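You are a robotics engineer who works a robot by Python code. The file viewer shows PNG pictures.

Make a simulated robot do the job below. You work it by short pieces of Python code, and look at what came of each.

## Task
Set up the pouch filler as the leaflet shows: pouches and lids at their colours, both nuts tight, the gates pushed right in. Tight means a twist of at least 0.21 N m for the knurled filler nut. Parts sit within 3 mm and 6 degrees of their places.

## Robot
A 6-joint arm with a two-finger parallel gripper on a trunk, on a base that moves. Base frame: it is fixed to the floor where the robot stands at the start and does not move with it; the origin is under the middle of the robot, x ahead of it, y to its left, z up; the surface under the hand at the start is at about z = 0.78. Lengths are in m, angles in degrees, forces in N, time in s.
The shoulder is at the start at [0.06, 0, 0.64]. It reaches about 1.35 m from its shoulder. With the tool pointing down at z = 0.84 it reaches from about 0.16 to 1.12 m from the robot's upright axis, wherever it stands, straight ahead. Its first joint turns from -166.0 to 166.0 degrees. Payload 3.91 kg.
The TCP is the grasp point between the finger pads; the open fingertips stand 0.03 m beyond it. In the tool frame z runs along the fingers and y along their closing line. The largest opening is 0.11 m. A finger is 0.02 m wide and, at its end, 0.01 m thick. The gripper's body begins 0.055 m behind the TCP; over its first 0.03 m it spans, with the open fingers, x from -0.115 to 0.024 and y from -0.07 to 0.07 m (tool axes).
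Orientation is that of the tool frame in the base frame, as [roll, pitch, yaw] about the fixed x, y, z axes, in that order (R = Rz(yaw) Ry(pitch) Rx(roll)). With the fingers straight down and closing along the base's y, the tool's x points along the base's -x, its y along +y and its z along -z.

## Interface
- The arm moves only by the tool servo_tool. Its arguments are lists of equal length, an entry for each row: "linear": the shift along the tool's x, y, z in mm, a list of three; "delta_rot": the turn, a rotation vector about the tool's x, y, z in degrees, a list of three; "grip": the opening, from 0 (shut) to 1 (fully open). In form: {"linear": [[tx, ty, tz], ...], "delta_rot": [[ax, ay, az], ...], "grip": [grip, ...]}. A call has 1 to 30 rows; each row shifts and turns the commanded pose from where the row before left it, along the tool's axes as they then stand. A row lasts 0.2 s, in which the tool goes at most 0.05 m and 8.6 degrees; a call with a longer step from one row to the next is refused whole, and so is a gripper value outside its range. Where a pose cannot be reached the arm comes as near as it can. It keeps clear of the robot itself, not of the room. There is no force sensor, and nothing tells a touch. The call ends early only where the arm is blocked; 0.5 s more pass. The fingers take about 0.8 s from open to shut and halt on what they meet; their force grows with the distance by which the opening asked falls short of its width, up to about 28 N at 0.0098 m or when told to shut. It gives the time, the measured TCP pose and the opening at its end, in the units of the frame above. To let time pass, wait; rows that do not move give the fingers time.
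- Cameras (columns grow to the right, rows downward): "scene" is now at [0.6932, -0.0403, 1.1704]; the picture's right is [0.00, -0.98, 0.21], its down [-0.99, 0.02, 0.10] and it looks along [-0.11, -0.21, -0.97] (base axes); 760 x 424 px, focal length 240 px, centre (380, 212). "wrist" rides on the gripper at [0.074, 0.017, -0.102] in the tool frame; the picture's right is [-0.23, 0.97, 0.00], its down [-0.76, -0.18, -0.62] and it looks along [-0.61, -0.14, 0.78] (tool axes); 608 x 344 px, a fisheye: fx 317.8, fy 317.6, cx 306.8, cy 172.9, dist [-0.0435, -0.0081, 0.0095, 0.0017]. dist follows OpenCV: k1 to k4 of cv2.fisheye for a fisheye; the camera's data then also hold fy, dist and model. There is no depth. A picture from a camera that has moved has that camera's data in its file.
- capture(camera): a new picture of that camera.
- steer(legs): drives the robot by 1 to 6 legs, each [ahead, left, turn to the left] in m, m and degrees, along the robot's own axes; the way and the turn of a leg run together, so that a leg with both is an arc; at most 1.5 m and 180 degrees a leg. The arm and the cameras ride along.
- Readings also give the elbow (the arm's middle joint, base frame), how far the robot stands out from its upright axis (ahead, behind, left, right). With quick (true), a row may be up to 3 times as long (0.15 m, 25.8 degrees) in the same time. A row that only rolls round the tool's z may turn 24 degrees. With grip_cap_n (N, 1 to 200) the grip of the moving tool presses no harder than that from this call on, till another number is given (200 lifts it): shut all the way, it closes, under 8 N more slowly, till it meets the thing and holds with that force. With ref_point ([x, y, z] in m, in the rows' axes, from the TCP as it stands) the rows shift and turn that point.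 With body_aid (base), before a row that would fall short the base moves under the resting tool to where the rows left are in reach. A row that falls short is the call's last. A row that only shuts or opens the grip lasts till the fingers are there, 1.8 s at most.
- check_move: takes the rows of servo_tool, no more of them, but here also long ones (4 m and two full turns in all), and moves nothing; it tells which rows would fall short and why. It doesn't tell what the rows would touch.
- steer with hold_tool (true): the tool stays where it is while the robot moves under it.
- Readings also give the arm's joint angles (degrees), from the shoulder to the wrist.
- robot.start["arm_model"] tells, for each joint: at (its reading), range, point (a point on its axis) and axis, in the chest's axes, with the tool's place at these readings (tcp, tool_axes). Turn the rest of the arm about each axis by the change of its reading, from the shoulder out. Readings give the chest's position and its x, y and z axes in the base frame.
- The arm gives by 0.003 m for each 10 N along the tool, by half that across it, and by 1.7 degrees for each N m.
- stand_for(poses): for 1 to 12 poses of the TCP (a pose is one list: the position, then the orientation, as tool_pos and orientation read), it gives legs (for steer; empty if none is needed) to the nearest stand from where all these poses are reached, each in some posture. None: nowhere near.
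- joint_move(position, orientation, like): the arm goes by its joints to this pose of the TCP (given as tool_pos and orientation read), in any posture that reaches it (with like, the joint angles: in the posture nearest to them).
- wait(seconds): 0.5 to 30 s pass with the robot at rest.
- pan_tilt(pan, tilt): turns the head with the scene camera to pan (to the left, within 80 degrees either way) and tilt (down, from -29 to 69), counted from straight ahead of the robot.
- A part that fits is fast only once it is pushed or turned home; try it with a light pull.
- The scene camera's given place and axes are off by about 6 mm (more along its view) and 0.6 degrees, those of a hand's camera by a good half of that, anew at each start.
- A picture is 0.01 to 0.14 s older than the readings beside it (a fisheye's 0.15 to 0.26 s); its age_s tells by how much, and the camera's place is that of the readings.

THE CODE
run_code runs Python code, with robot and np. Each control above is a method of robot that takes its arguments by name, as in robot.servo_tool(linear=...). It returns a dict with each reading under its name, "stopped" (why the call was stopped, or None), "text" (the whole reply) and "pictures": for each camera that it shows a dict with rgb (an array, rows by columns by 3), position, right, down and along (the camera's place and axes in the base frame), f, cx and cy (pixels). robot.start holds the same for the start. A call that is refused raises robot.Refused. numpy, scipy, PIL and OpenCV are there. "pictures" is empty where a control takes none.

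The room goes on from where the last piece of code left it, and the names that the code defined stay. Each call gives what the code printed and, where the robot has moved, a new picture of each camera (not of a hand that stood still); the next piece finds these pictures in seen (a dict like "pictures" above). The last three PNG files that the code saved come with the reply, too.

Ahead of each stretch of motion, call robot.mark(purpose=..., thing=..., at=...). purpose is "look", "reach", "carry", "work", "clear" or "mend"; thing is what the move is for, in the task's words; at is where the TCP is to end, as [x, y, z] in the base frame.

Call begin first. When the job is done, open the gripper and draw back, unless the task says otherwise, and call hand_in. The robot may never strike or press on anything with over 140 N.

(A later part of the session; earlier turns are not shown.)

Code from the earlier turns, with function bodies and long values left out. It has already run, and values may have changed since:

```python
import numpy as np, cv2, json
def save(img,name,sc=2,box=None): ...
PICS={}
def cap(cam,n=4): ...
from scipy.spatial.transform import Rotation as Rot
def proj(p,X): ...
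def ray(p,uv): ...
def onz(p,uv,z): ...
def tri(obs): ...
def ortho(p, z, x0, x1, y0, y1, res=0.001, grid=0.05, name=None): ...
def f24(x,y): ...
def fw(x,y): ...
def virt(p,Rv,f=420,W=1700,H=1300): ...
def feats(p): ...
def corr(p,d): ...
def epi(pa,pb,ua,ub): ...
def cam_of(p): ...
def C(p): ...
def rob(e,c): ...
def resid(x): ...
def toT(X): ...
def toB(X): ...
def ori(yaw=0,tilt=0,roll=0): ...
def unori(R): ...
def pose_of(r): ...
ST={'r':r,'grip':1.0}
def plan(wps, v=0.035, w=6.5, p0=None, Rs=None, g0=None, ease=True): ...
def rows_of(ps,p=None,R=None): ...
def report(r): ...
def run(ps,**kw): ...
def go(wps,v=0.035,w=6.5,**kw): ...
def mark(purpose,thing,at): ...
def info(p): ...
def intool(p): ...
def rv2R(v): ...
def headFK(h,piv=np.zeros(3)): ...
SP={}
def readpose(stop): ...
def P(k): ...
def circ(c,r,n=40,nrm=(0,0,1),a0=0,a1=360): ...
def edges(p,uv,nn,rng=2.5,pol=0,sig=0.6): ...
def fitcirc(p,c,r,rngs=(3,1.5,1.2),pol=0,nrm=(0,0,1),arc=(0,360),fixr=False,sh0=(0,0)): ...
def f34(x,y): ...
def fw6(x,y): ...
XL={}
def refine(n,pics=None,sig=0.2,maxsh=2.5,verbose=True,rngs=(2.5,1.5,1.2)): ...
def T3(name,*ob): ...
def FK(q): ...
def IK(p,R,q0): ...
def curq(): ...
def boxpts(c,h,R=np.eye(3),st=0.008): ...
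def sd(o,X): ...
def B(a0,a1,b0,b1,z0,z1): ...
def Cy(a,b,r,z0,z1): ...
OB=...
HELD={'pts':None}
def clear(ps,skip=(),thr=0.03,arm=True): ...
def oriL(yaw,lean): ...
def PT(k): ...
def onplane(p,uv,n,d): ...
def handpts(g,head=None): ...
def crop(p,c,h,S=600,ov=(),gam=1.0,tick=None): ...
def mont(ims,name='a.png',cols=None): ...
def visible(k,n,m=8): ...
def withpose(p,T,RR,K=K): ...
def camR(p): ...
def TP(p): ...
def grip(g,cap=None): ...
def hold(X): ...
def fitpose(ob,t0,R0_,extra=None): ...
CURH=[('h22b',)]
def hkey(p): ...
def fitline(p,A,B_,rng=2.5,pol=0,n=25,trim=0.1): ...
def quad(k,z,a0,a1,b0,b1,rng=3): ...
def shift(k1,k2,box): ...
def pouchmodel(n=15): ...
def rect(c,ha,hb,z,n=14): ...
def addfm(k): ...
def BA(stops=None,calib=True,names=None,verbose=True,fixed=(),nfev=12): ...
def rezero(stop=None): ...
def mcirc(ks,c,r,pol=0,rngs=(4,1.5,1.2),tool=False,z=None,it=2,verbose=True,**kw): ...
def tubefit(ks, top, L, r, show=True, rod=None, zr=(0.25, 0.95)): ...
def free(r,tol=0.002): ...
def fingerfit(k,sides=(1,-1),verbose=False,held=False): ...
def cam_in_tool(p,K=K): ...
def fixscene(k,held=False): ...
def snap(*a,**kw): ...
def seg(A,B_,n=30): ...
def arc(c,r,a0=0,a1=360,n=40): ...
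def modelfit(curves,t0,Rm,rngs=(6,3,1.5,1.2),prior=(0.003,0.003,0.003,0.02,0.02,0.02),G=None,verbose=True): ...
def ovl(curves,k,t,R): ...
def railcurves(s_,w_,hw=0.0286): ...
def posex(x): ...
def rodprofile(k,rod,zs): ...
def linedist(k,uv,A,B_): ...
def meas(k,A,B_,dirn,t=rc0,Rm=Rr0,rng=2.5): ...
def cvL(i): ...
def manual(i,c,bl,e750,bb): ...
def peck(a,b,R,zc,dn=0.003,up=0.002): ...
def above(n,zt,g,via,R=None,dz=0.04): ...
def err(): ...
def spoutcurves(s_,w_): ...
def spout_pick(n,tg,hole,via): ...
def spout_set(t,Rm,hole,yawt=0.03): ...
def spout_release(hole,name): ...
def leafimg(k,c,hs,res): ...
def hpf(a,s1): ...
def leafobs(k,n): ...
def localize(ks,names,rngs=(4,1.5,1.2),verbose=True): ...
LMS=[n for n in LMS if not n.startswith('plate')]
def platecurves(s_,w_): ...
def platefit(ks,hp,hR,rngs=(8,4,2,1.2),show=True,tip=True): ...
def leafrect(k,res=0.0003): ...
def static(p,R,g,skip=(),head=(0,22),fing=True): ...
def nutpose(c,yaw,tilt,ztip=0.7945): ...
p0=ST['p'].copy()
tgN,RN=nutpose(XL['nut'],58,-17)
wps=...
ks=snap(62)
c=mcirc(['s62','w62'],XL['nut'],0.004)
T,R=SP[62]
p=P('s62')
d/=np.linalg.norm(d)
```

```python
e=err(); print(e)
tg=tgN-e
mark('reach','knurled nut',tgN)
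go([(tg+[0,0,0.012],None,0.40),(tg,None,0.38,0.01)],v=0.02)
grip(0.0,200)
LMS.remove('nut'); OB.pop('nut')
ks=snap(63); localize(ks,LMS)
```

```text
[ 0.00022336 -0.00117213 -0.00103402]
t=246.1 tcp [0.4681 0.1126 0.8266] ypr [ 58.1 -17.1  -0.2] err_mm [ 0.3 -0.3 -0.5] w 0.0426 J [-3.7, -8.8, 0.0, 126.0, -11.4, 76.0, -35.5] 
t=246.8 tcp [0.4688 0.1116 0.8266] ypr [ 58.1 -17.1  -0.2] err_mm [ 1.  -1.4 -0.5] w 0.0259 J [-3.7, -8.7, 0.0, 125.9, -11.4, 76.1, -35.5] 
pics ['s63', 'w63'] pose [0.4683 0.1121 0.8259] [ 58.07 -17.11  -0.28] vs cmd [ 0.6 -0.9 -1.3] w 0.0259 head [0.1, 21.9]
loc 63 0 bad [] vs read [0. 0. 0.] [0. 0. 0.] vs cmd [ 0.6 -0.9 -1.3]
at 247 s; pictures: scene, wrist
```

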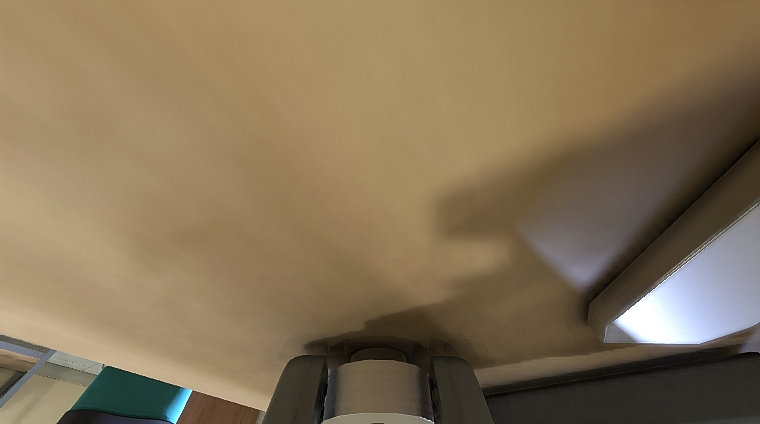

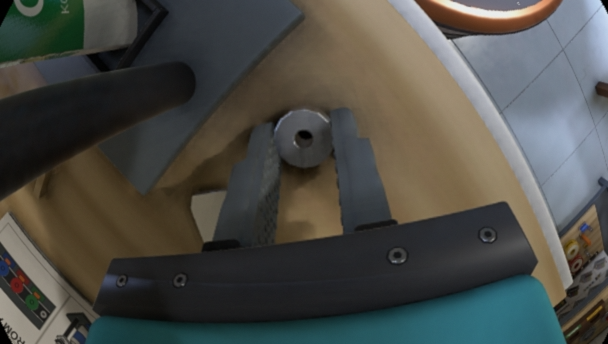

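```python
T,R=SP[63]
nz=R.T@np.array([0,0,1.]); 
f=fitcirc(P('w63'),XL['nut'],0.0042); ct=onz(P('w63'),f['uv'],0.8068); print(ct,f['r'],f['rms']); NT=R.T@(ct-T); print('nut top in tool',NT*1000,nz)
HELD['pts']=np.vstack([NT+ (circ(np.zeros(3),r,16)+[0,0,-z])@R for r,z in[(0.014,0),(0.014,0.011),(0.007,0.015)]])
rod=np.array([*XL['rodL2'][:2],1.0])
Rn=ori(165,-17)
def nut_tcp(rod,zbot,Rn,NT=None):
    NT=globals()['NT'] if NT is None else NT
    return np.array([rod[0],rod[1],zbot+0.015])-Rn@NT
hv=nut_tcp(rod,1.012,Rn); print(hv)
p0=ST['p'].copy()
ps=plan([(p0+[0,0.003,0.05],None,0),(p0+[0,0.008,0.14],ori(62,-17),0),(np.array([0.474,0.095,1.06]),ori(115,-17),0),(hv+[0,0,0.018],Rn,0),(hv,Rn,0,0.012)],w=8)
clear(ps)
L,D,G=rows_of(ps); print(robot.check_move(linear=L,delta_rot=D,grip=G)['text'])
```

```text
[0.46406453 0.10493263 0.8068    ] 0.004142137515026533 0.12087599547073766
nut top in tool [ 2.34930128 -0.04167033 20.67082284] [ 0.29424266 -0.00459709 -0.95571969]
[0.48104089 0.04381268 1.04608074]
rows 21 endq [   8.  -22.  113.   -7.   73. -157.] held-table 9@0; fing-table 12@0; held-rodL 12@20; fing-rodL 15@20; wcam-rail 17@0; body-rail 17@0; body-plate 20@1; wcam-plate 23@0; held-plate 25@8; head-gate1h 28@0; held-base 28@0; fing-base 29@0; fing-plate 29@8; head-holderB 30@0; body-spL 30@0; held-rail 30@7
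every row is in reach
at 247 s; pictures: scene, wrist
```

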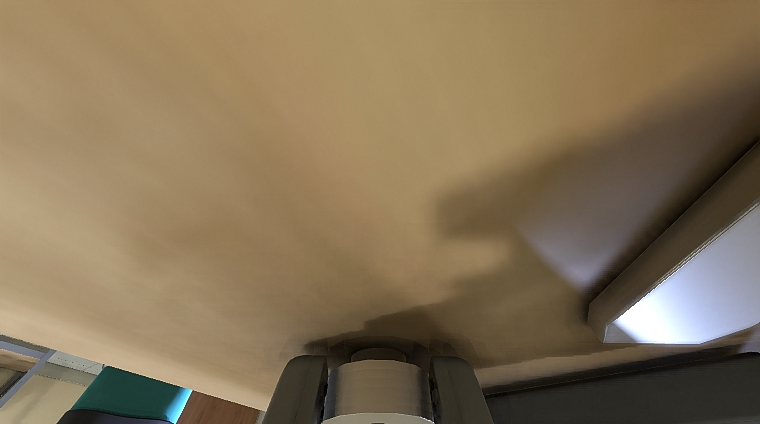

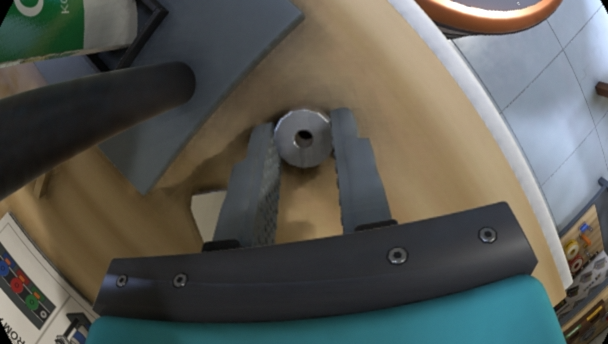

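```python
mark('carry','knurled nut',nut_tcp(rod,0.99,Rn))
run(ps)
ks=snap(64); localize(ks,LMS)
print(ST['r']['stands out'],ST['r']['tool_pos'])
```

```text
t=251.9 tcp [0.4808 0.0443 1.046 ] ypr [165.  -17.1   0.2] err_mm [-0.3  0.5 -0.1] w 0.0 J [7.9, -22.3, 0.0, 113.3, -6.8, 73.2, -156.9] 
pics ['s64', 'w64'] pose [0.4812 0.0435 1.0462] [164.91 -17.09   0.18] vs cmd [ 0.2 -0.3  0.1] w 0.0 head [0.1, 21.9]
loc 64 11 bad [] vs read [-0.3  0.5 -0. ] [0.   0.   0.04] vs cmd [-0.1  0.2  0. ]
[0.524, 0.305, 0.305, 0.305] [0.4761, -0.0808, 1.0458]
at 252 s; pictures: scene, wrist
```

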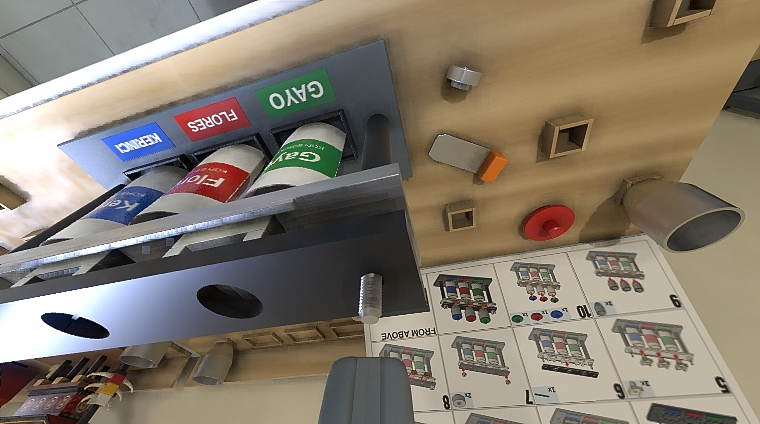

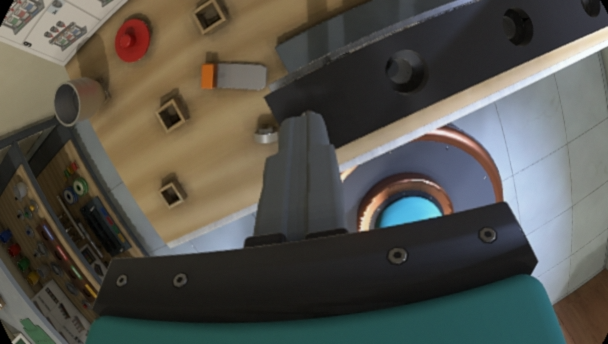

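```python
mont([crop('s64',(463,80),30,600),crop('w64',(266,132),25,600),crop('s64',(368,380),60,600,gam=0.7),crop('s63',(378,375),70,600,gam=0.6),crop('w63',(303,150),70,600,gam=0.7),crop('w64',(303,170),80,600,gam=0.7)],'a.png',3)
save(PICS['s64']['rgb'],'b.png',2)
```

```text
at 252 s; pictures: a.png, b.png
```

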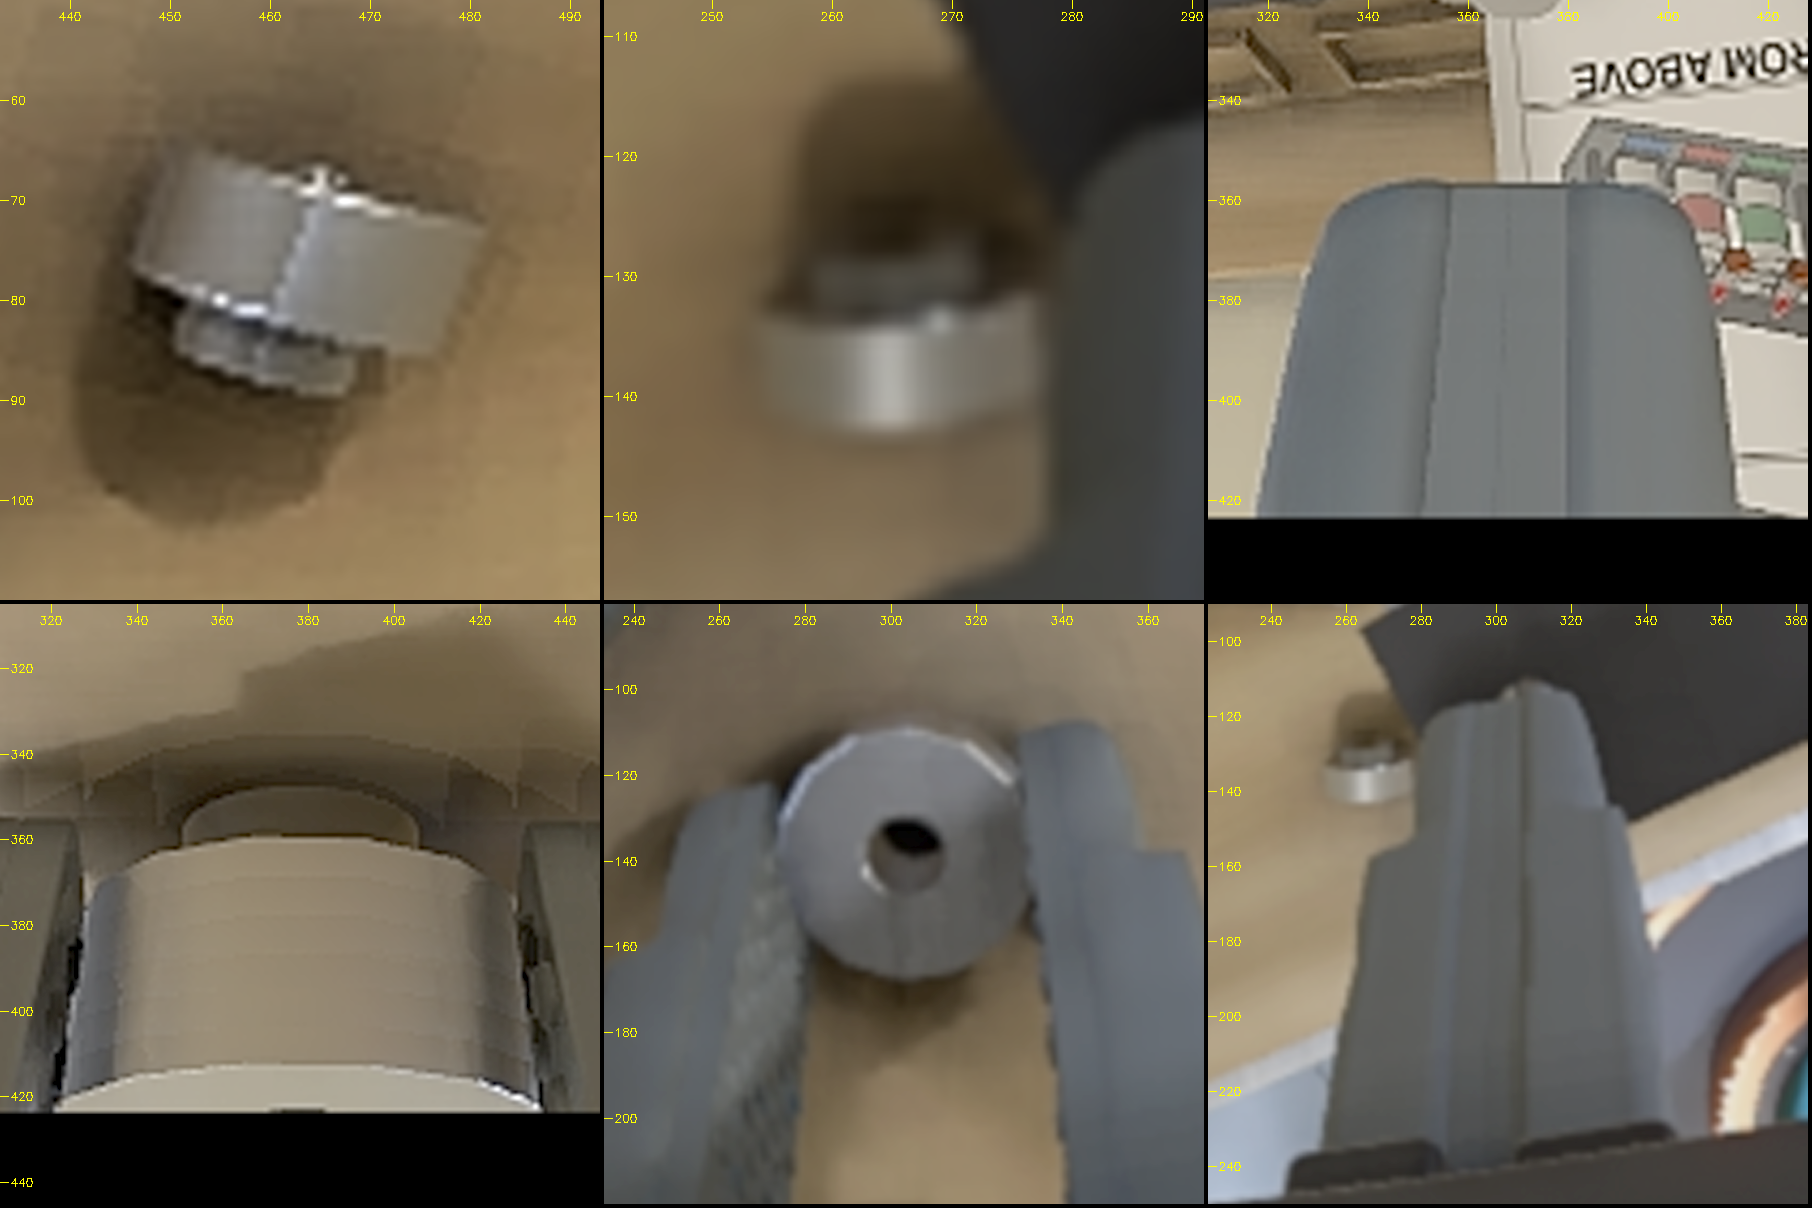

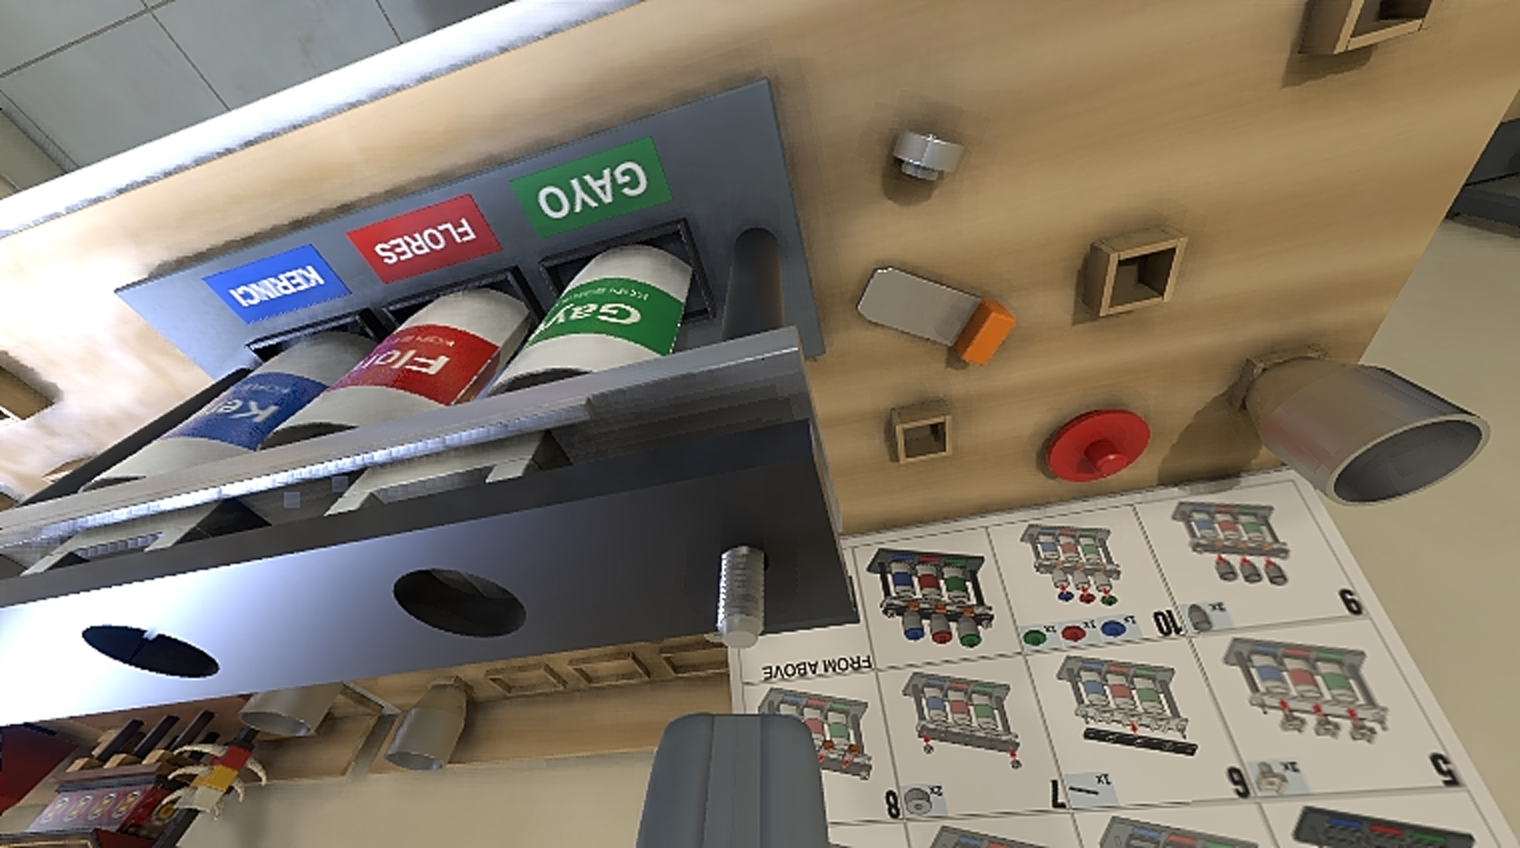

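```python
ps_,pw_=P('s64'),P('w64')
zc=0.792+0.0138
for nm,uv in dict(topL=(449.5,63.5),topR=(481.7,73.3),botL=(446,77),botR=(476.5,86),colL=(450.5,84.5),colR=(467.5,89.5)).items(): print(nm,onz(ps_,uv,zc).round(4))
print(T3('c',('s64',(463.5,75)),('w64',(266,136.5))))
def nutmodel():
    return [circ(np.array([0,0,z]),r,28) for r,z in[(0.014,0),(0.014,-0.011),(0.0075,-0.011),(0.0075,-0.015)]]
mont([crop('s10',(380,330),(120,90),800),crop('w10',(303,170),(120,90),800)],'a.png'); print(PICS['s10']['w'])
```

```text
topL [0.4549 0.1127 0.8058]
topR [0.4692 0.1387 0.8058]
botL [0.4643 0.109  0.8058]
botR [0.4782 0.1343 0.8058]
colL [0.4712 0.1123 0.8058]
colR [0.4791 0.1265 0.8058]
c [0.4655 0.1224 0.8105] 0.0
[0.46553321 0.12244921 0.81045691]
0.0001
at 252 s; pictures: a.png
```

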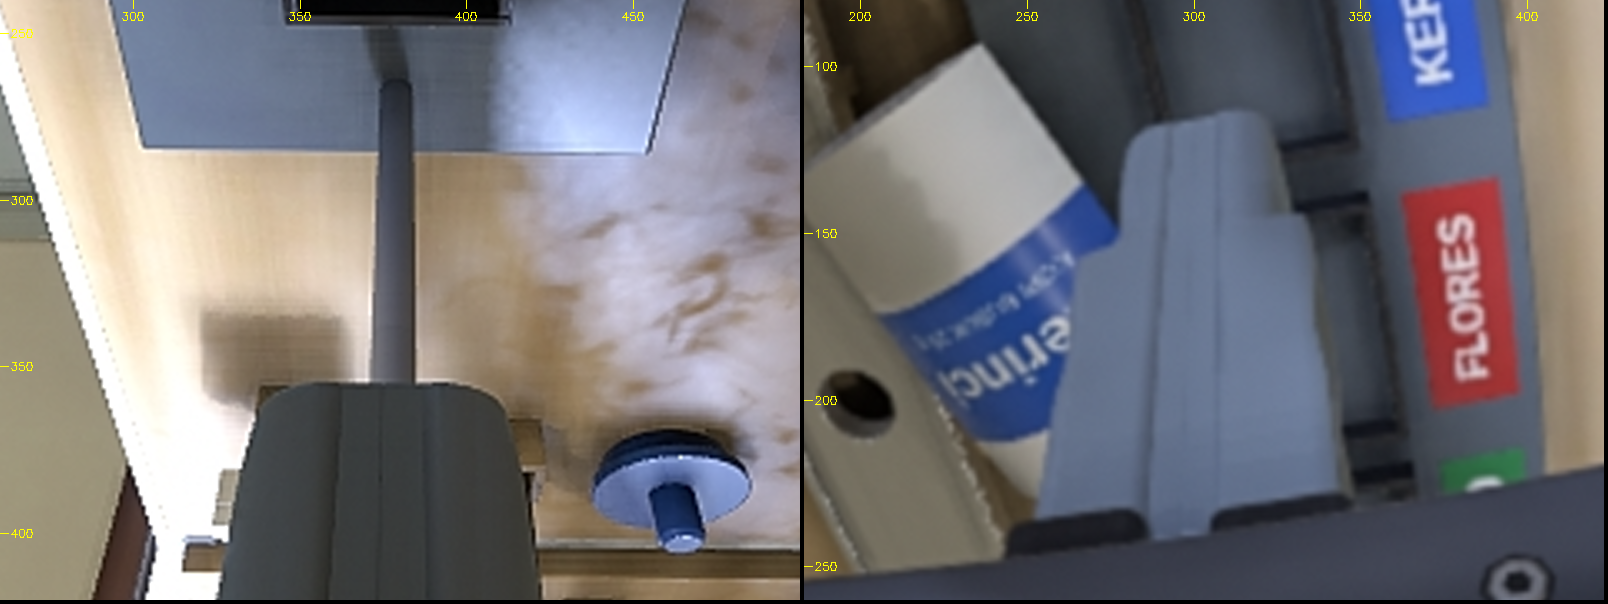

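```python
def lean(d,ang,yaw):
    # body leans by ang towards horizontal direction d (deg); yaw = roll of the hand
    ax=np.array([-np.sin(np.radians(d)),np.cos(np.radians(d)),0]); return rv2R(ax*np.radians(ang))@ori(yaw)
print(unori(lean(165,17,165)),unori(lean(151,62,-29)))
def nutcurves(k,full=True):
    return None
HELD['pts']=None
nc=np.array([0.4665,0.1237,0.8058]); cy=-29
OB['nut']=('box',nc,np.array([0.009,0.014,0.014]),Rot.from_euler('z',cy,degrees=True).as_matrix())
def edgegrasp(nc,cy,th,s=0.009,up=0.0035):
    R=ori(cy,th); return nc-R[:,0]*up+R[:,2]*(s-0.03),R
for th in(50,55,60,65,70):
    tg,R=edgegrasp(nc,cy,th); q,er=IK(tg,R,np.array([-10,-30,130,0,30,0.]))
    low=min((tg+R@np.array([sx*0.01,0,0.03]))[2] for sx in(1,-1))
    print(th,tg.round(4),np.round(q),round(er,4),'low',round(low,4),[(round(x[0]*1000),x[1],x[2]) for x in static(tg,R,0.42,skip=('nut',))])
print([ (j['range']) for j in robot.start['arm_model']['joints']] if 'joints' in robot.start['arm_model'] else robot.start['arm_model'])
```

```text
[165. -17.   0.] [-2.90000000e+01  6.20000000e+01 -1.90833281e-14]
50 [0.4544 0.1304 0.822 ] [-21. -20. 143. -62.  52. 104.] 0.0001 low 0.795 [(23, 'fing', 'base'), (31, 'wcam', 'table'), (31, 'head', 'rail')]
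55 [0.4532 0.1311 0.8207] [-23. -20. 145. -69.  54. 111.] 0.0 low 0.7953 [(24, 'fing', 'base'), (24, 'wcam', 'table'), (38, 'head', 'rail')]
60 [0.4521 0.1317 0.8193] [-25. -19. 146. -75.  57. 117.] 0.0 low 0.7957 [(21, 'wcam', 'table'), (24, 'fing', 'base'), (34, 'body', 'table')]
65 [0.4511 0.1322 0.8178] [-27. -18. 148. -81.  60. 123.] 0.0001 low 0.7961 [(19, 'wcam', 'table'), (25, 'fing', 'base'), (27, 'body', 'table')]
70 [0.4503 0.1327 0.8163] [-28. -17. 149. -86.  64. 128.] 0.0 low 0.7966 [(17, 'wcam', 'table'), (20, 'body', 'table'), (26, 'fing', 'base')]
{'at': [2.12, -5.2, 0.0, 88.6, 0.0, 96.5, -2.13], 'range': [[-164.0, 164.0], [-84.0, 118.0], [0.0, 0.0], [2.0, 147.0], [-164.0, 164.0], [-115.0, 115.0], [-172.0, 172.0]], 'point': [[-0.0013, 0.0, -0.1493], [-0.0016, 0.0, 0.0007], [-0.0182, 0.0006, 0.1777], [-0.0108, 0.0004, 0.5952], [0.1575, -0.0059, 0.6617], [0.5268, -0.0196, 0.7054], [0.5271, -0.0196, 0.6354]], 'axis': [[0.0026, -0.0001, -1.0], [0.037, 0.9993, 0.0], [0.0, 0.0, 0.0], [0.037, 0.9993, 0.0], [0.9924, -0.0368, 0.1174], [0.037, 0.9993, 0.0], [0.0042, -0.0002, -1.0]], 'slides': [False, False, False, False, False, False, False], 'tcp': [0.5277, -0.0196, 0.5004], 'tool_axes': [[-1.0, -0.0002, -0.0042], [-0.0002, 1.0, -0.0002], [0.0042, -0.0002, -1.0]]}
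at 252 s; pictures: none, as the robot has not moved
```

```python
tgE,RE=edgegrasp(nc,cy,57)
p0=ST['p'].copy()
def leanpath(keys,v=0.035,w=8.0,ease=True):
    # keys: (pos,d,ang,yaw,g); smooth interpolation in lean/yaw parameters
    from scipy.interpolate import PchipInterpolator
    Kx=np.array([[*k[0],*k[1:]] for k in keys],float)
    Rs=[lean(*k[3:6]) for k in Kx]; s=[0]
    for i in range(1,len(Kx)): s.append(s[-1]+max(np.linalg.norm(Kx[i,:3]-Kx[i-1,:3])/v,(abs(Kx[i,5]-Kx[i-1,5])+abs(Kx[i,4]-Kx[i-1,4])*0.5)/w,0.3))
    I=PchipInterpolator(s,Kx); u=np.linspace(0,s[-1],600); Y=I(u); RR_=Rot.from_matrix(np.array([lean(*y[3:6]) for y in Y]))
    st=np.maximum(np.linalg.norm(np.diff(Y[:,:3],axis=0),axis=1)/v,np.degrees((RR_[:-1].inv()*RR_[1:]).magnitude())/w); cs=np.concatenate([[0],np.cumsum(st)])
    N=int(np.ceil(cs[-1]+(1 if ease else 0))); w_=np.ones(N)
    if ease and N>2: w_[0]=w_[-1]=0.5
    uu=np.interp(np.cumsum(w_)/w_.sum()*cs[-1],cs,u)
    return [(y[:3],lean(*y[3:6]),float(y[6])) for y in I(uu)]
ps=leanpath([(p0,165,17,165,0),(p0+[-0.005,0.03,0.025],163,20,125,0.2),(np.array([0.455,0.135,1.04]),157,35,40,0.42),(tgE+[0,0.003,0.12],151,52,-22,0.42),(tgE+[0,0,0.035],151,57,-29,0.42)])
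clear(ps+plan([(tgE,RE,0.42)],p0=ps[-1][0],Rs=RE,g0=0.42),skip=('nut',))
def chk(ps):
    p,R=ST['p'],ST['R']; q=ps if len(ps)<=30 else [ps[i] for i in np.unique(np.round(np.linspace(0,len(ps)-1,30)).astype(int))]
    L,D,G=rows_of(q); print(robot.check_move(linear=L,delta_rot=D,grip=G)['text'])
chk(ps+plan([(tgE,RE,0.42)],p0=ps[-1][0],Rs=RE,g0=0.42))
```

```text
rows 29 endq [-24. -20. 145. -72.  55. 113.] fing-table 3@28; fing-rodL 19@0; wcam-table 22@28; fing-base 24@28; head-rail 29@27
every row is in reach
at 252 s; pictures: scene, wrist
```

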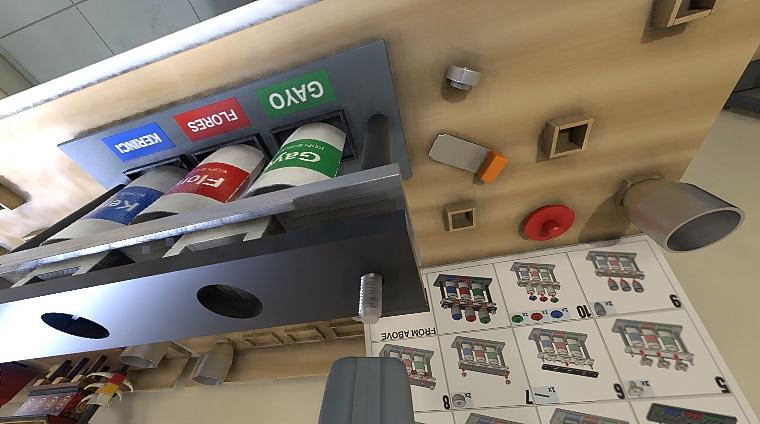

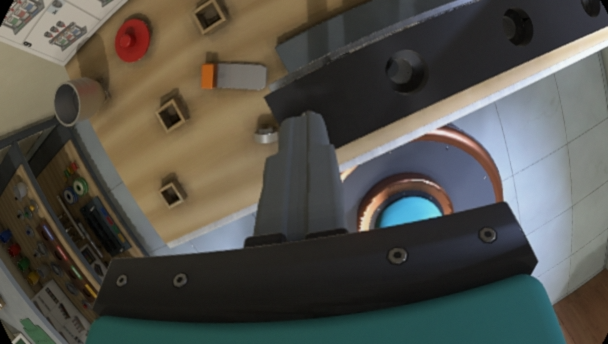

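```python
mark('mend','knurled nut',tgE)
run(ps)
ks=snap(65); localize(ks,LMS)
```

```text
t=258.6 tcp [0.4534 0.1317 0.8524] ypr [-28.9  57.3   0.1] err_mm [ 0.6  0.4 -2.8] w 0.0461 J [-24.3, -22.0, 0.0, 143.0, -68.8, 56.7, 108.1] 
pics ['s65', 'w65'] pose [0.4538 0.1316 0.8529] [-28.87  57.12   0.11] vs cmd [ 1.   0.3 -2.3] w 0.0461 head [0.1, 21.9]
loc 65 12 bad [] vs read [-0.7 -0.6  0.1] [-0.05 -0.03 -0.  ] vs cmd [ 0.4 -0.3 -2.2]
at 259 s; pictures: scene, wrist
```

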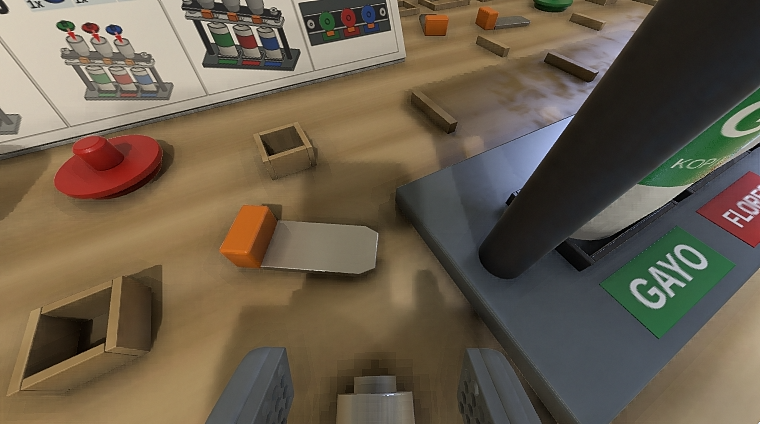

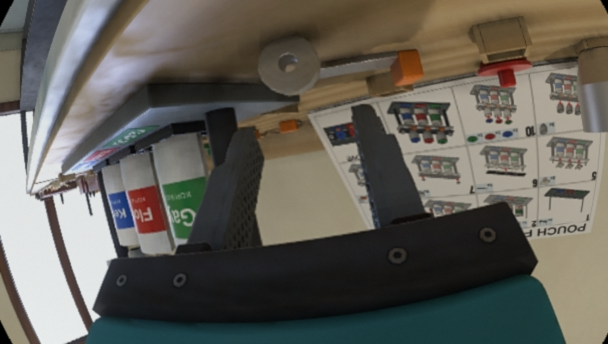

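```python
def nutR(cyaw):  # nut frame: z = top-face direction
    z=-np.array([np.cos(np.radians(cyaw)),np.sin(np.radians(cyaw)),0]); x=np.array([0,0,1.]); return np.column_stack([x,np.cross(z,x),z])
Rm=nutR(cy); t0=nc+Rm[:,2]*0.0055
cv=[('w65',arc([0,0,0],0.0139,0,360,48)),('w65',arc([0,0,0],0.0042,0,360,24)),('s65',arc([0,0,-0.011],0.0139,-70,70,30)),('s65',arc([0,0,-0.015],0.0075,-70,70,20)),('s65',seg([0.0015,0.0138,-0.010],[0.0015,0.0138,-0.002],10)),('s65',seg([0.0015,-0.0138,-0.010],[0.0015,-0.0138,-0.002],10))]
t,Rm2=modelfit(cv,t0,Rm,rngs=(8,4,2,1.2),prior=(0.003,0.003,0.003,0.05,0.05,0.05))
print(t,Rm2[:,2],np.degrees(np.arctan2(-Rm2[1,2],-Rm2[0,2])))
mont([crop('s65',(375,385),50,800,[ovl(cv,'s65',t,Rm2)],gam=0.8),crop('w65',(290,66),45,800,[ovl(cv,'w65',t,Rm2)],gam=0.8)],'a.png')
```

```text
fit dx [ 0.36 -0.09 -0.99] [-2.19 -3.82  1.43] [('w65', 41, -0.0, 0.33), ('w65', 22, 0.2, 0.23), ('s65', 27, -0.1, 0.24), ('s65', 20, 0.3, 0.41), ('s65', 9, -0.0, 0.12), ('s65', 10, 0.4, 0.35)]
[0.46204633 0.12627226 0.80481434] [-0.88385975  0.46142047 -0.07670136] -27.566886280392794
at 259 s; pictures: a.png
```

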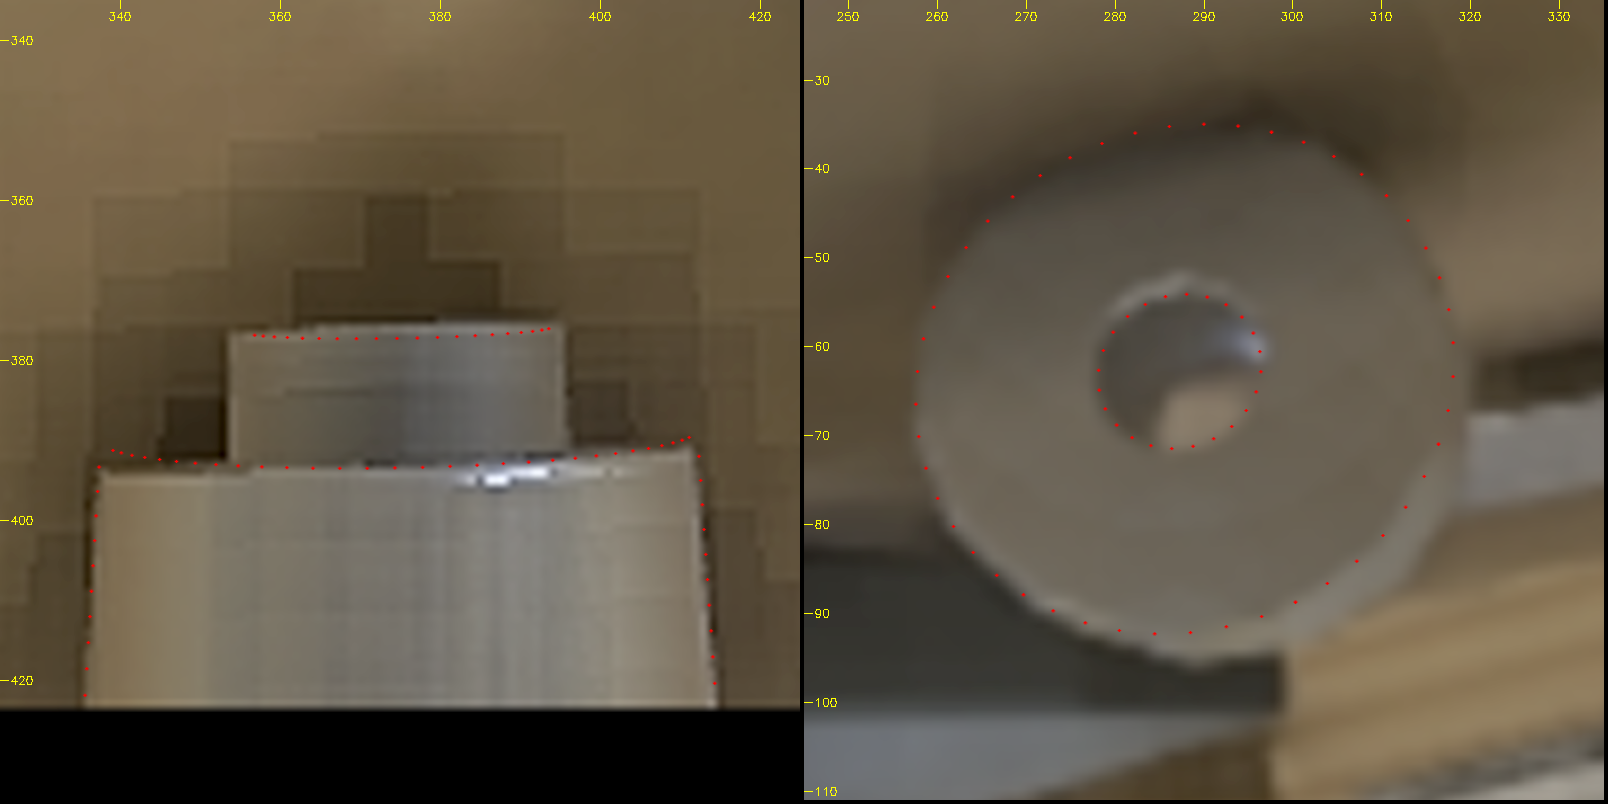

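```python
cv=[('w65',arc([0,0,0],0.0139,0,360,48)),('w65',arc([0,0,0],0.0042,0,360,24)),('s65',arc([0,0,-0.010],0.0139,-70,70,30)),('s65',arc([0,0,-0.015],0.008,-70,70,20)),('s65',seg([0.0015,0.0138,-0.009],[0.0015,0.0138,-0.002],10)),('s65',seg([0.0015,-0.0138,-0.009],[0.0015,-0.0138,-0.002],10))]
t,Rm2=modelfit(cv,t0,nutR(-27.6),rngs=(6,3,2,1.2),prior=(0.003,0.003,0.003,0.002,0.002,0.05))
cy=np.degrees(np.arctan2(-Rm2[1,2],-Rm2[0,2])); nc=t-Rm2[:,2]*0.005; print(nc,cy)
tgE,RE=edgegrasp(nc,cy,57,s=0.011,up=0.0035); print(tgE,min((tgE+RE@np.array([sx*0.01,0,0.03]))[2] for sx in(1,-1)))
e=err(); print(e)
```

```text
fit dx [ 0.24 -0.1  -0.96] [-0.01 -0.01  1.08] [('w65', 42, -0.2, 0.41), ('w65', 22, 0.1, 0.16), ('s65', 29, 0.0, 0.21), ('s65', 20, -0.0, 0.1), ('s65', 9, -0.0, 0.18), ('s65', 10, 0.1, 0.14)]
[0.46640539 0.12403063 0.80484211] -26.52054664901609
[0.45385305 0.13029462 0.8181256 ] 0.7933997244277478
[ 0.00036474 -0.00033751 -0.00218513]
at 259 s; pictures: none, as the robot has not moved
```

```python
tgE,RE=edgegrasp(nc,cy,57,s=0.010,up=0.004); tg=tgE-e
mark('mend','knurled nut',tgE)
go([(tg+[0,0,0.012],RE,0.38),(tg,RE,0.36,0.008)],v=0.018)
grip(0.0,10)
ks=snap(66)
OB.pop('nut')
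go([(tg+[0,0,0.05],RE,0)],v=0.02)
ks=snap(67)
```

```text
t=260.5 tcp [0.4533 0.1296 0.8212] ypr [-26.1  57.   -0.2] err_mm [ 0.3 -1.3 -0.1] w 0.0403 J [-23.7, -20.8, 0.0, 146.0, -72.6, 52.8, 111.7] 
t=261.9 tcp [0.4532 0.1297 0.821 ] ypr [-25.9  57.   -0.4] err_mm [ 0.2 -1.2 -0.3] w 0.0254 J [-23.7, -20.7, 0.0, 146.0, -72.7, 52.9, 111.7] 
pics ['s66', 'w66'] pose [0.4532 0.1303 0.8206] [-26.02  57.02  -0.33] vs cmd [ 0.2 -0.5 -0.6] w 0.0254 head [0.1, 21.9]
t=263.8 tcp [0.4527 0.1305 0.8702] ypr [-25.9  57.   -0.4] err_mm [-0.3 -0.4 -1.1] w 0.0254 J [-23.7, -23.8, 0.0, 142.1, -67.8, 55.2, 103.5] 
pics ['s67', 'w67'] pose [0.4534 0.1313 0.87  ] [-25.9   57.04  -0.45] vs cmd [ 0.4  0.4 -1.3] w 0.0254 head [0.1, 21.9]
at 264 s; pictures: scene, wrist
```

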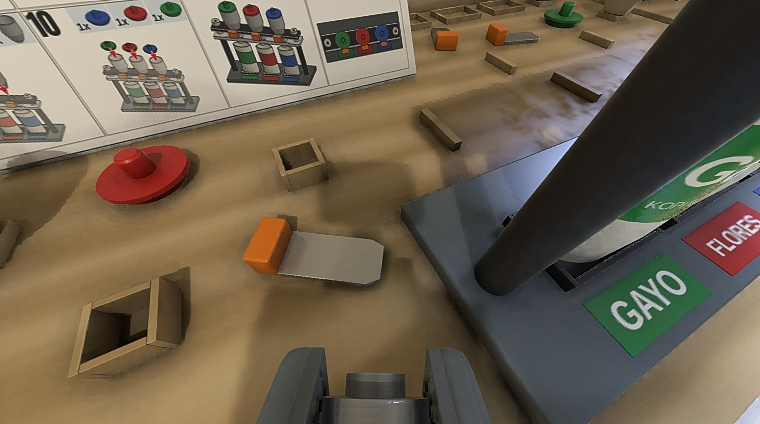

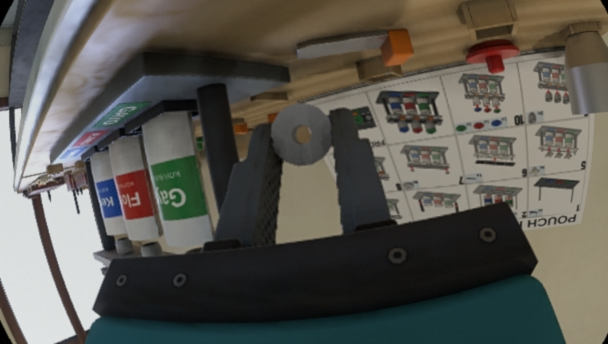

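```python
def nutcv(n,a=60):
    s_,w_='s%d'%n,'w%d'%n
    return [(w_,arc([0,0,0],0.0138,-60,60,16)),(w_,arc([0,0,0],0.0138,120,240,16)),(w_,arc([0,0,0],0.0042,0,360,24)),(s_,arc([0,0,-0.010],0.0138,-a,a,30)),(s_,arc([0,0,-0.015],0.008,-70,70,20)),(s_,seg([0.001,0.008,-0.0145],[0.001,0.008,-0.0115],8)),(s_,seg([0.001,-0.008,-0.0145],[0.001,-0.008,-0.0115],8))]
T,R=readpose(66); t_=(t-T)@R; R_=R.T@Rm2
for n in(66,67):
    cv=nutcv(n); tn,Rn_=modelfit(cv,t_,R_,rngs=(6,3,2,1.2),prior=(0.002,0.002,0.002,0.05,0.05,0.05),G=PT)
    print(n,(tn*1000).round(2),Rn_[:,2].round(4),np.degrees(np.arctan2(Rn_[0,2],-Rn_[2,2])),np.degrees(Rn_[1,2]))
mont([crop(PT('s67'),(375,375),55,800,[ovl(cv,'s67',tn,Rn_)],gam=0.7),crop(PT('w67'),(302,134),45,800,[ovl(cv,'w67',tn,Rn_)],gam=0.7)],'a.png')
```

```text
fit dx [-0.51 -0.16 -0.17] [0.02 0.06 0.04] [('w66', 14, -0.1, 0.28), ('w66', 12, -0.2, 0.44), ('w66', 15, 0.2, 0.4), ('s66', 30, 0.0, 0.14), ('s66', 20, -0.0, 0.05), ('s66', 8, -0.1, 0.08), ('s66', 8, 0.1, 0.16)]
66 [ 7.5   0.09 16.5 ] [ 0.5435  0.0045 -0.8394] 32.92482652249642 0.2598866343437223
fit dx [-0.55 -0.13 -0.25] [ 0.28  0.3  -0.3 ] [('w67', 16, -0.0, 0.13), ('w67', 16, -0.2, 0.29), ('w67', 24, 0.3, 0.33), ('s67', 30, 0.0, 0.13), ('s67', 20, 0.0, 0.07), ('s67', 8, -0.4, 0.37), ('s67', 8, 0.3, 0.33)]
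67 [ 7.46  0.12 16.41] [ 0.5401  0.0052 -0.8416] 32.687686522094914 0.29971707600448294
at 264 s; pictures: a.png
```

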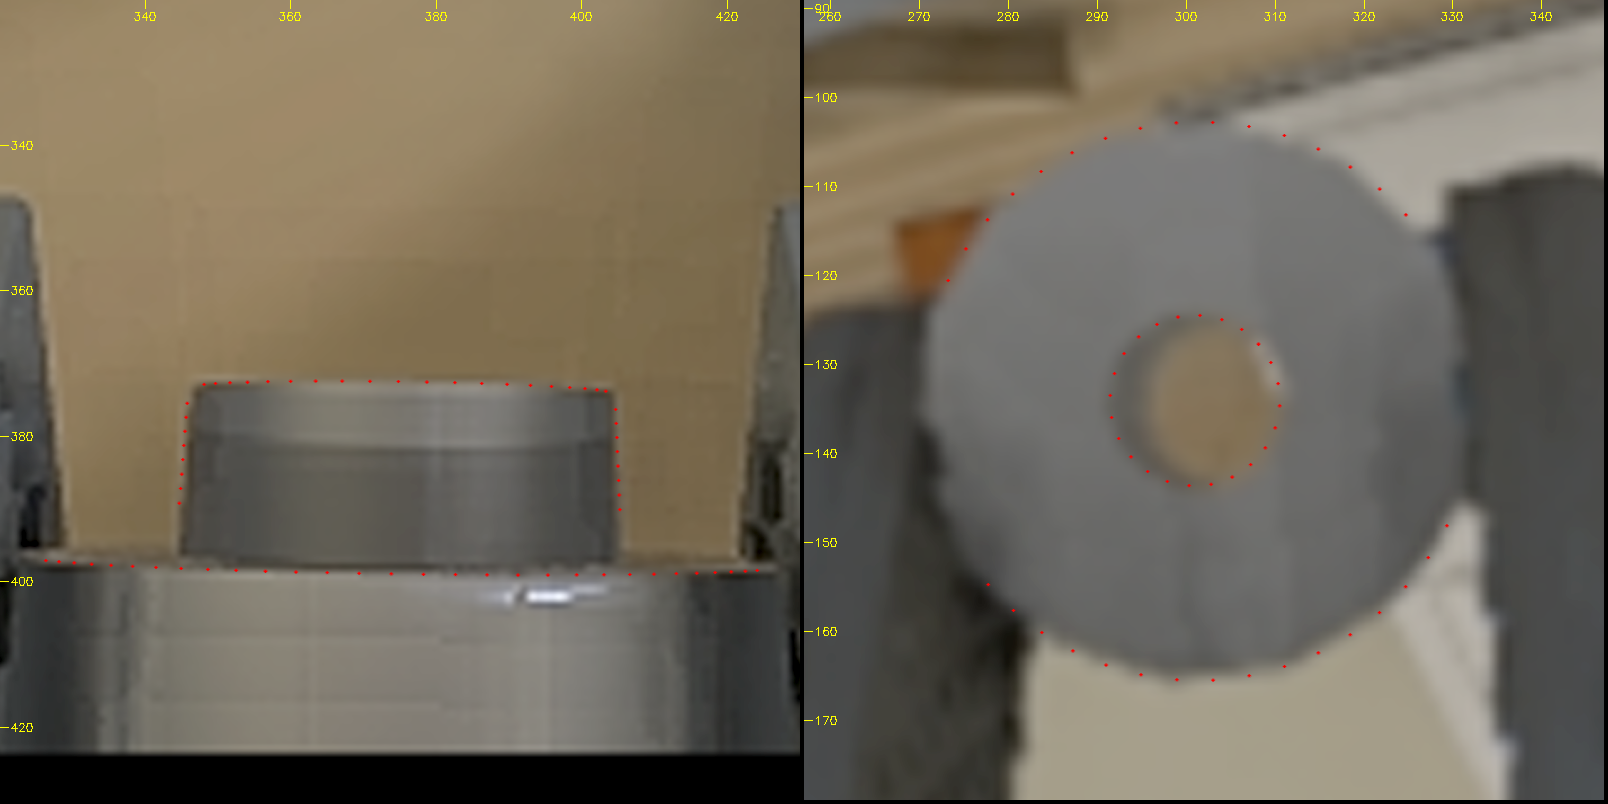

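```python
NT,NR=tn,Rn_
HELD['pts']=np.vstack([NT+ (circ(np.zeros(3),r,16)+[0,0,-z])@NR.T for r,z in[(0.014,0),(0.014,0.010),(0.008,0.015)]])
f=fitcirc(P('s64'),rod,0.003,rngs=(4,2,1.2)); print(onz(P('s64'),f['uv'],1.0),f['r'],f['rms'])
def level(yaw,tilt,NR):
    R=ori(yaw,tilt); z=R@NR[:,2]; return rv2R(np.cross(z,[0,0,1.]))@R
Rn=level(80,-32.8,NR); print(unori(Rn))
hv=nut_tcp(rod,1.007,Rn); p0=ST['p'].copy()
from scipy.spatial.transform import Slerp
sl=Slerp([0,1],Rot.from_matrix([ST['R'],Rn])); print(np.degrees(Rot.from_matrix(ST['R'].T@Rn).magnitude()))
ps=plan([(p0+[0,0.003,0.06],sl(0.1).as_matrix(),0),(np.array([0.46,0.13,1.02]),sl(0.4).as_matrix(),0),(np.array([0.48,0.085,1.065]),sl(0.8).as_matrix(),0),(hv+[0,0,0.02],Rn,0),(hv,Rn,0,0.012)],v=0.03,w=7)
clear(ps); chk(ps); print(hv)
```

```text
[0.48909423 0.04099395 1.        ] 0.0029967332404067498 0.14184128033259824
[ 80.19261604 -32.68718408   0.35611477]
129.99623068936046
rows 24 endq [ -3. -11. 109. -29.  98. -62.] fing-rodL 4@23; held-rodL 8@23; fing-plate 17@23; held-plate 23@23; fing-bossL 27@23
every row is in reach
[0.49185476 0.05658658 1.03178362]
at 264 s; pictures: scene, wrist
```

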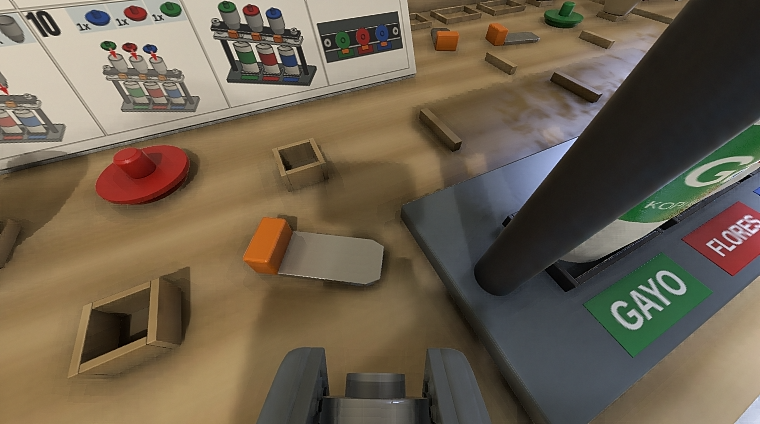

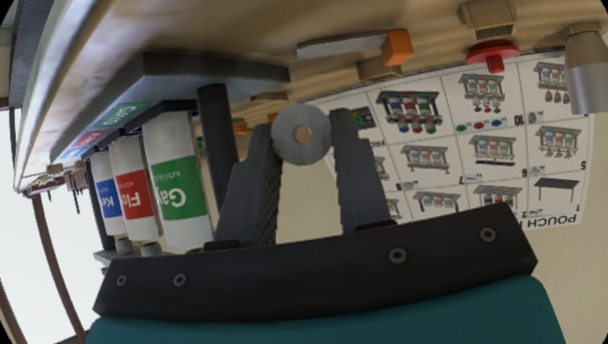

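```python
mark('carry','knurled nut',nut_tcp(rod,0.992,Rn))
run(ps)
ks=snap(68); localize(ks,LMS)
```

```text
t=269.5 tcp [0.4923 0.0568 1.0311] ypr [ 80.  -32.9   0. ] err_mm [ 0.5  0.2 -0.7] w 0.0254 J [-3.5, -11.5, 0.0, 109.0, -28.9, 98.4, -61.8] 
pics ['s68', 'w68'] pose [0.492  0.0567 1.0316] [ 7.995e+01 -3.289e+01 -4.000e-02] vs cmd [ 0.1  0.1 -0.1] w 0.0254 head [0.1, 21.9]
loc 68 6 bad [] vs read [-0.2  0.1 -0.1] [-0.    0.01  0.  ] vs cmd [-0.1  0.2 -0.3]
at 270 s; pictures: scene, wrist
```

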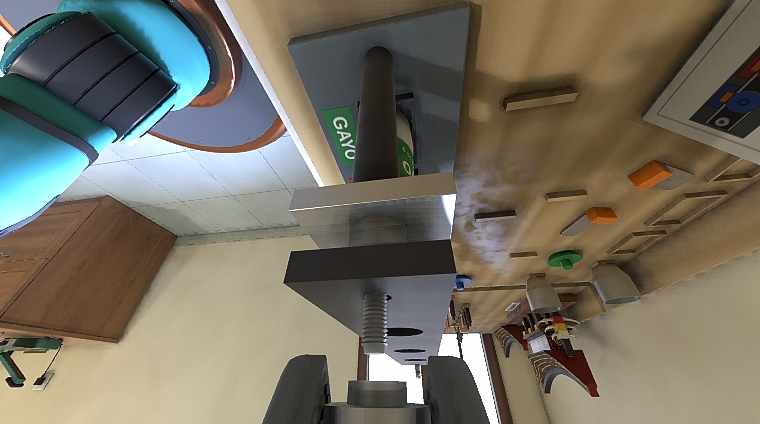

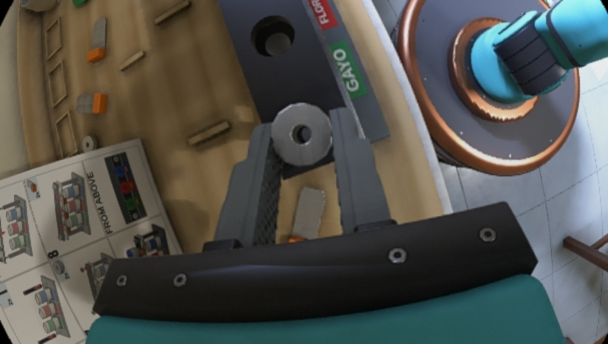

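```python
def nutfit(n,t_,R_,show=True):
    cv=nutcv(n); tn,Rn_=modelfit(cv,t_,R_,rngs=(10,5,3,2,1.2),prior=(0.002,0.002,0.002,0.08,0.08,0.08),G=PT)
    print(n,(tn*1000).round(2),Rn_[:,2].round(4),np.degrees(np.arctan2(Rn_[0,2],-Rn_[2,2])),np.degrees(Rn_[1,2]))
    return tn,Rn_,cv
tn,Rn_,cv=nutfit(68,NT,NR)
rr=[circ(rod,0.003,16),circ(rod-[0,0,0.001],0.004,16),circ(rod-[0,0,0.016],0.004,16)]
T,R=SP[68]
mont([crop('s68',(375,350),72,900,[T+ovl(cv,'s68',tn,Rn_)@R.T,np.vstack(rr)],gam=0.7),crop('w68',(302,134),36,900,[T+ovl(cv,'w68',tn,Rn_)@R.T,rr[0]],gam=0.6)],'a.png')
```

```text
fit dx [0.08 0.03 0.01] [ 1.54  0.34 -2.27] [('w68', 16, 0.1, 0.18), ('w68', 16, 0.0, 0.19), ('w68', 24, 0.0, 0.2), ('s68', 29, -0.0, 0.13), ('s68', 20, 0.0, 0.17), ('s68', 8, -0.2, 0.23), ('s68', 8, 0.2, 0.19)]
68 [ 7.54  0.15 16.42] [ 0.5353  0.0066 -0.8446] 32.36687207730584 0.3778858255480253
at 270 s; pictures: a.png
```

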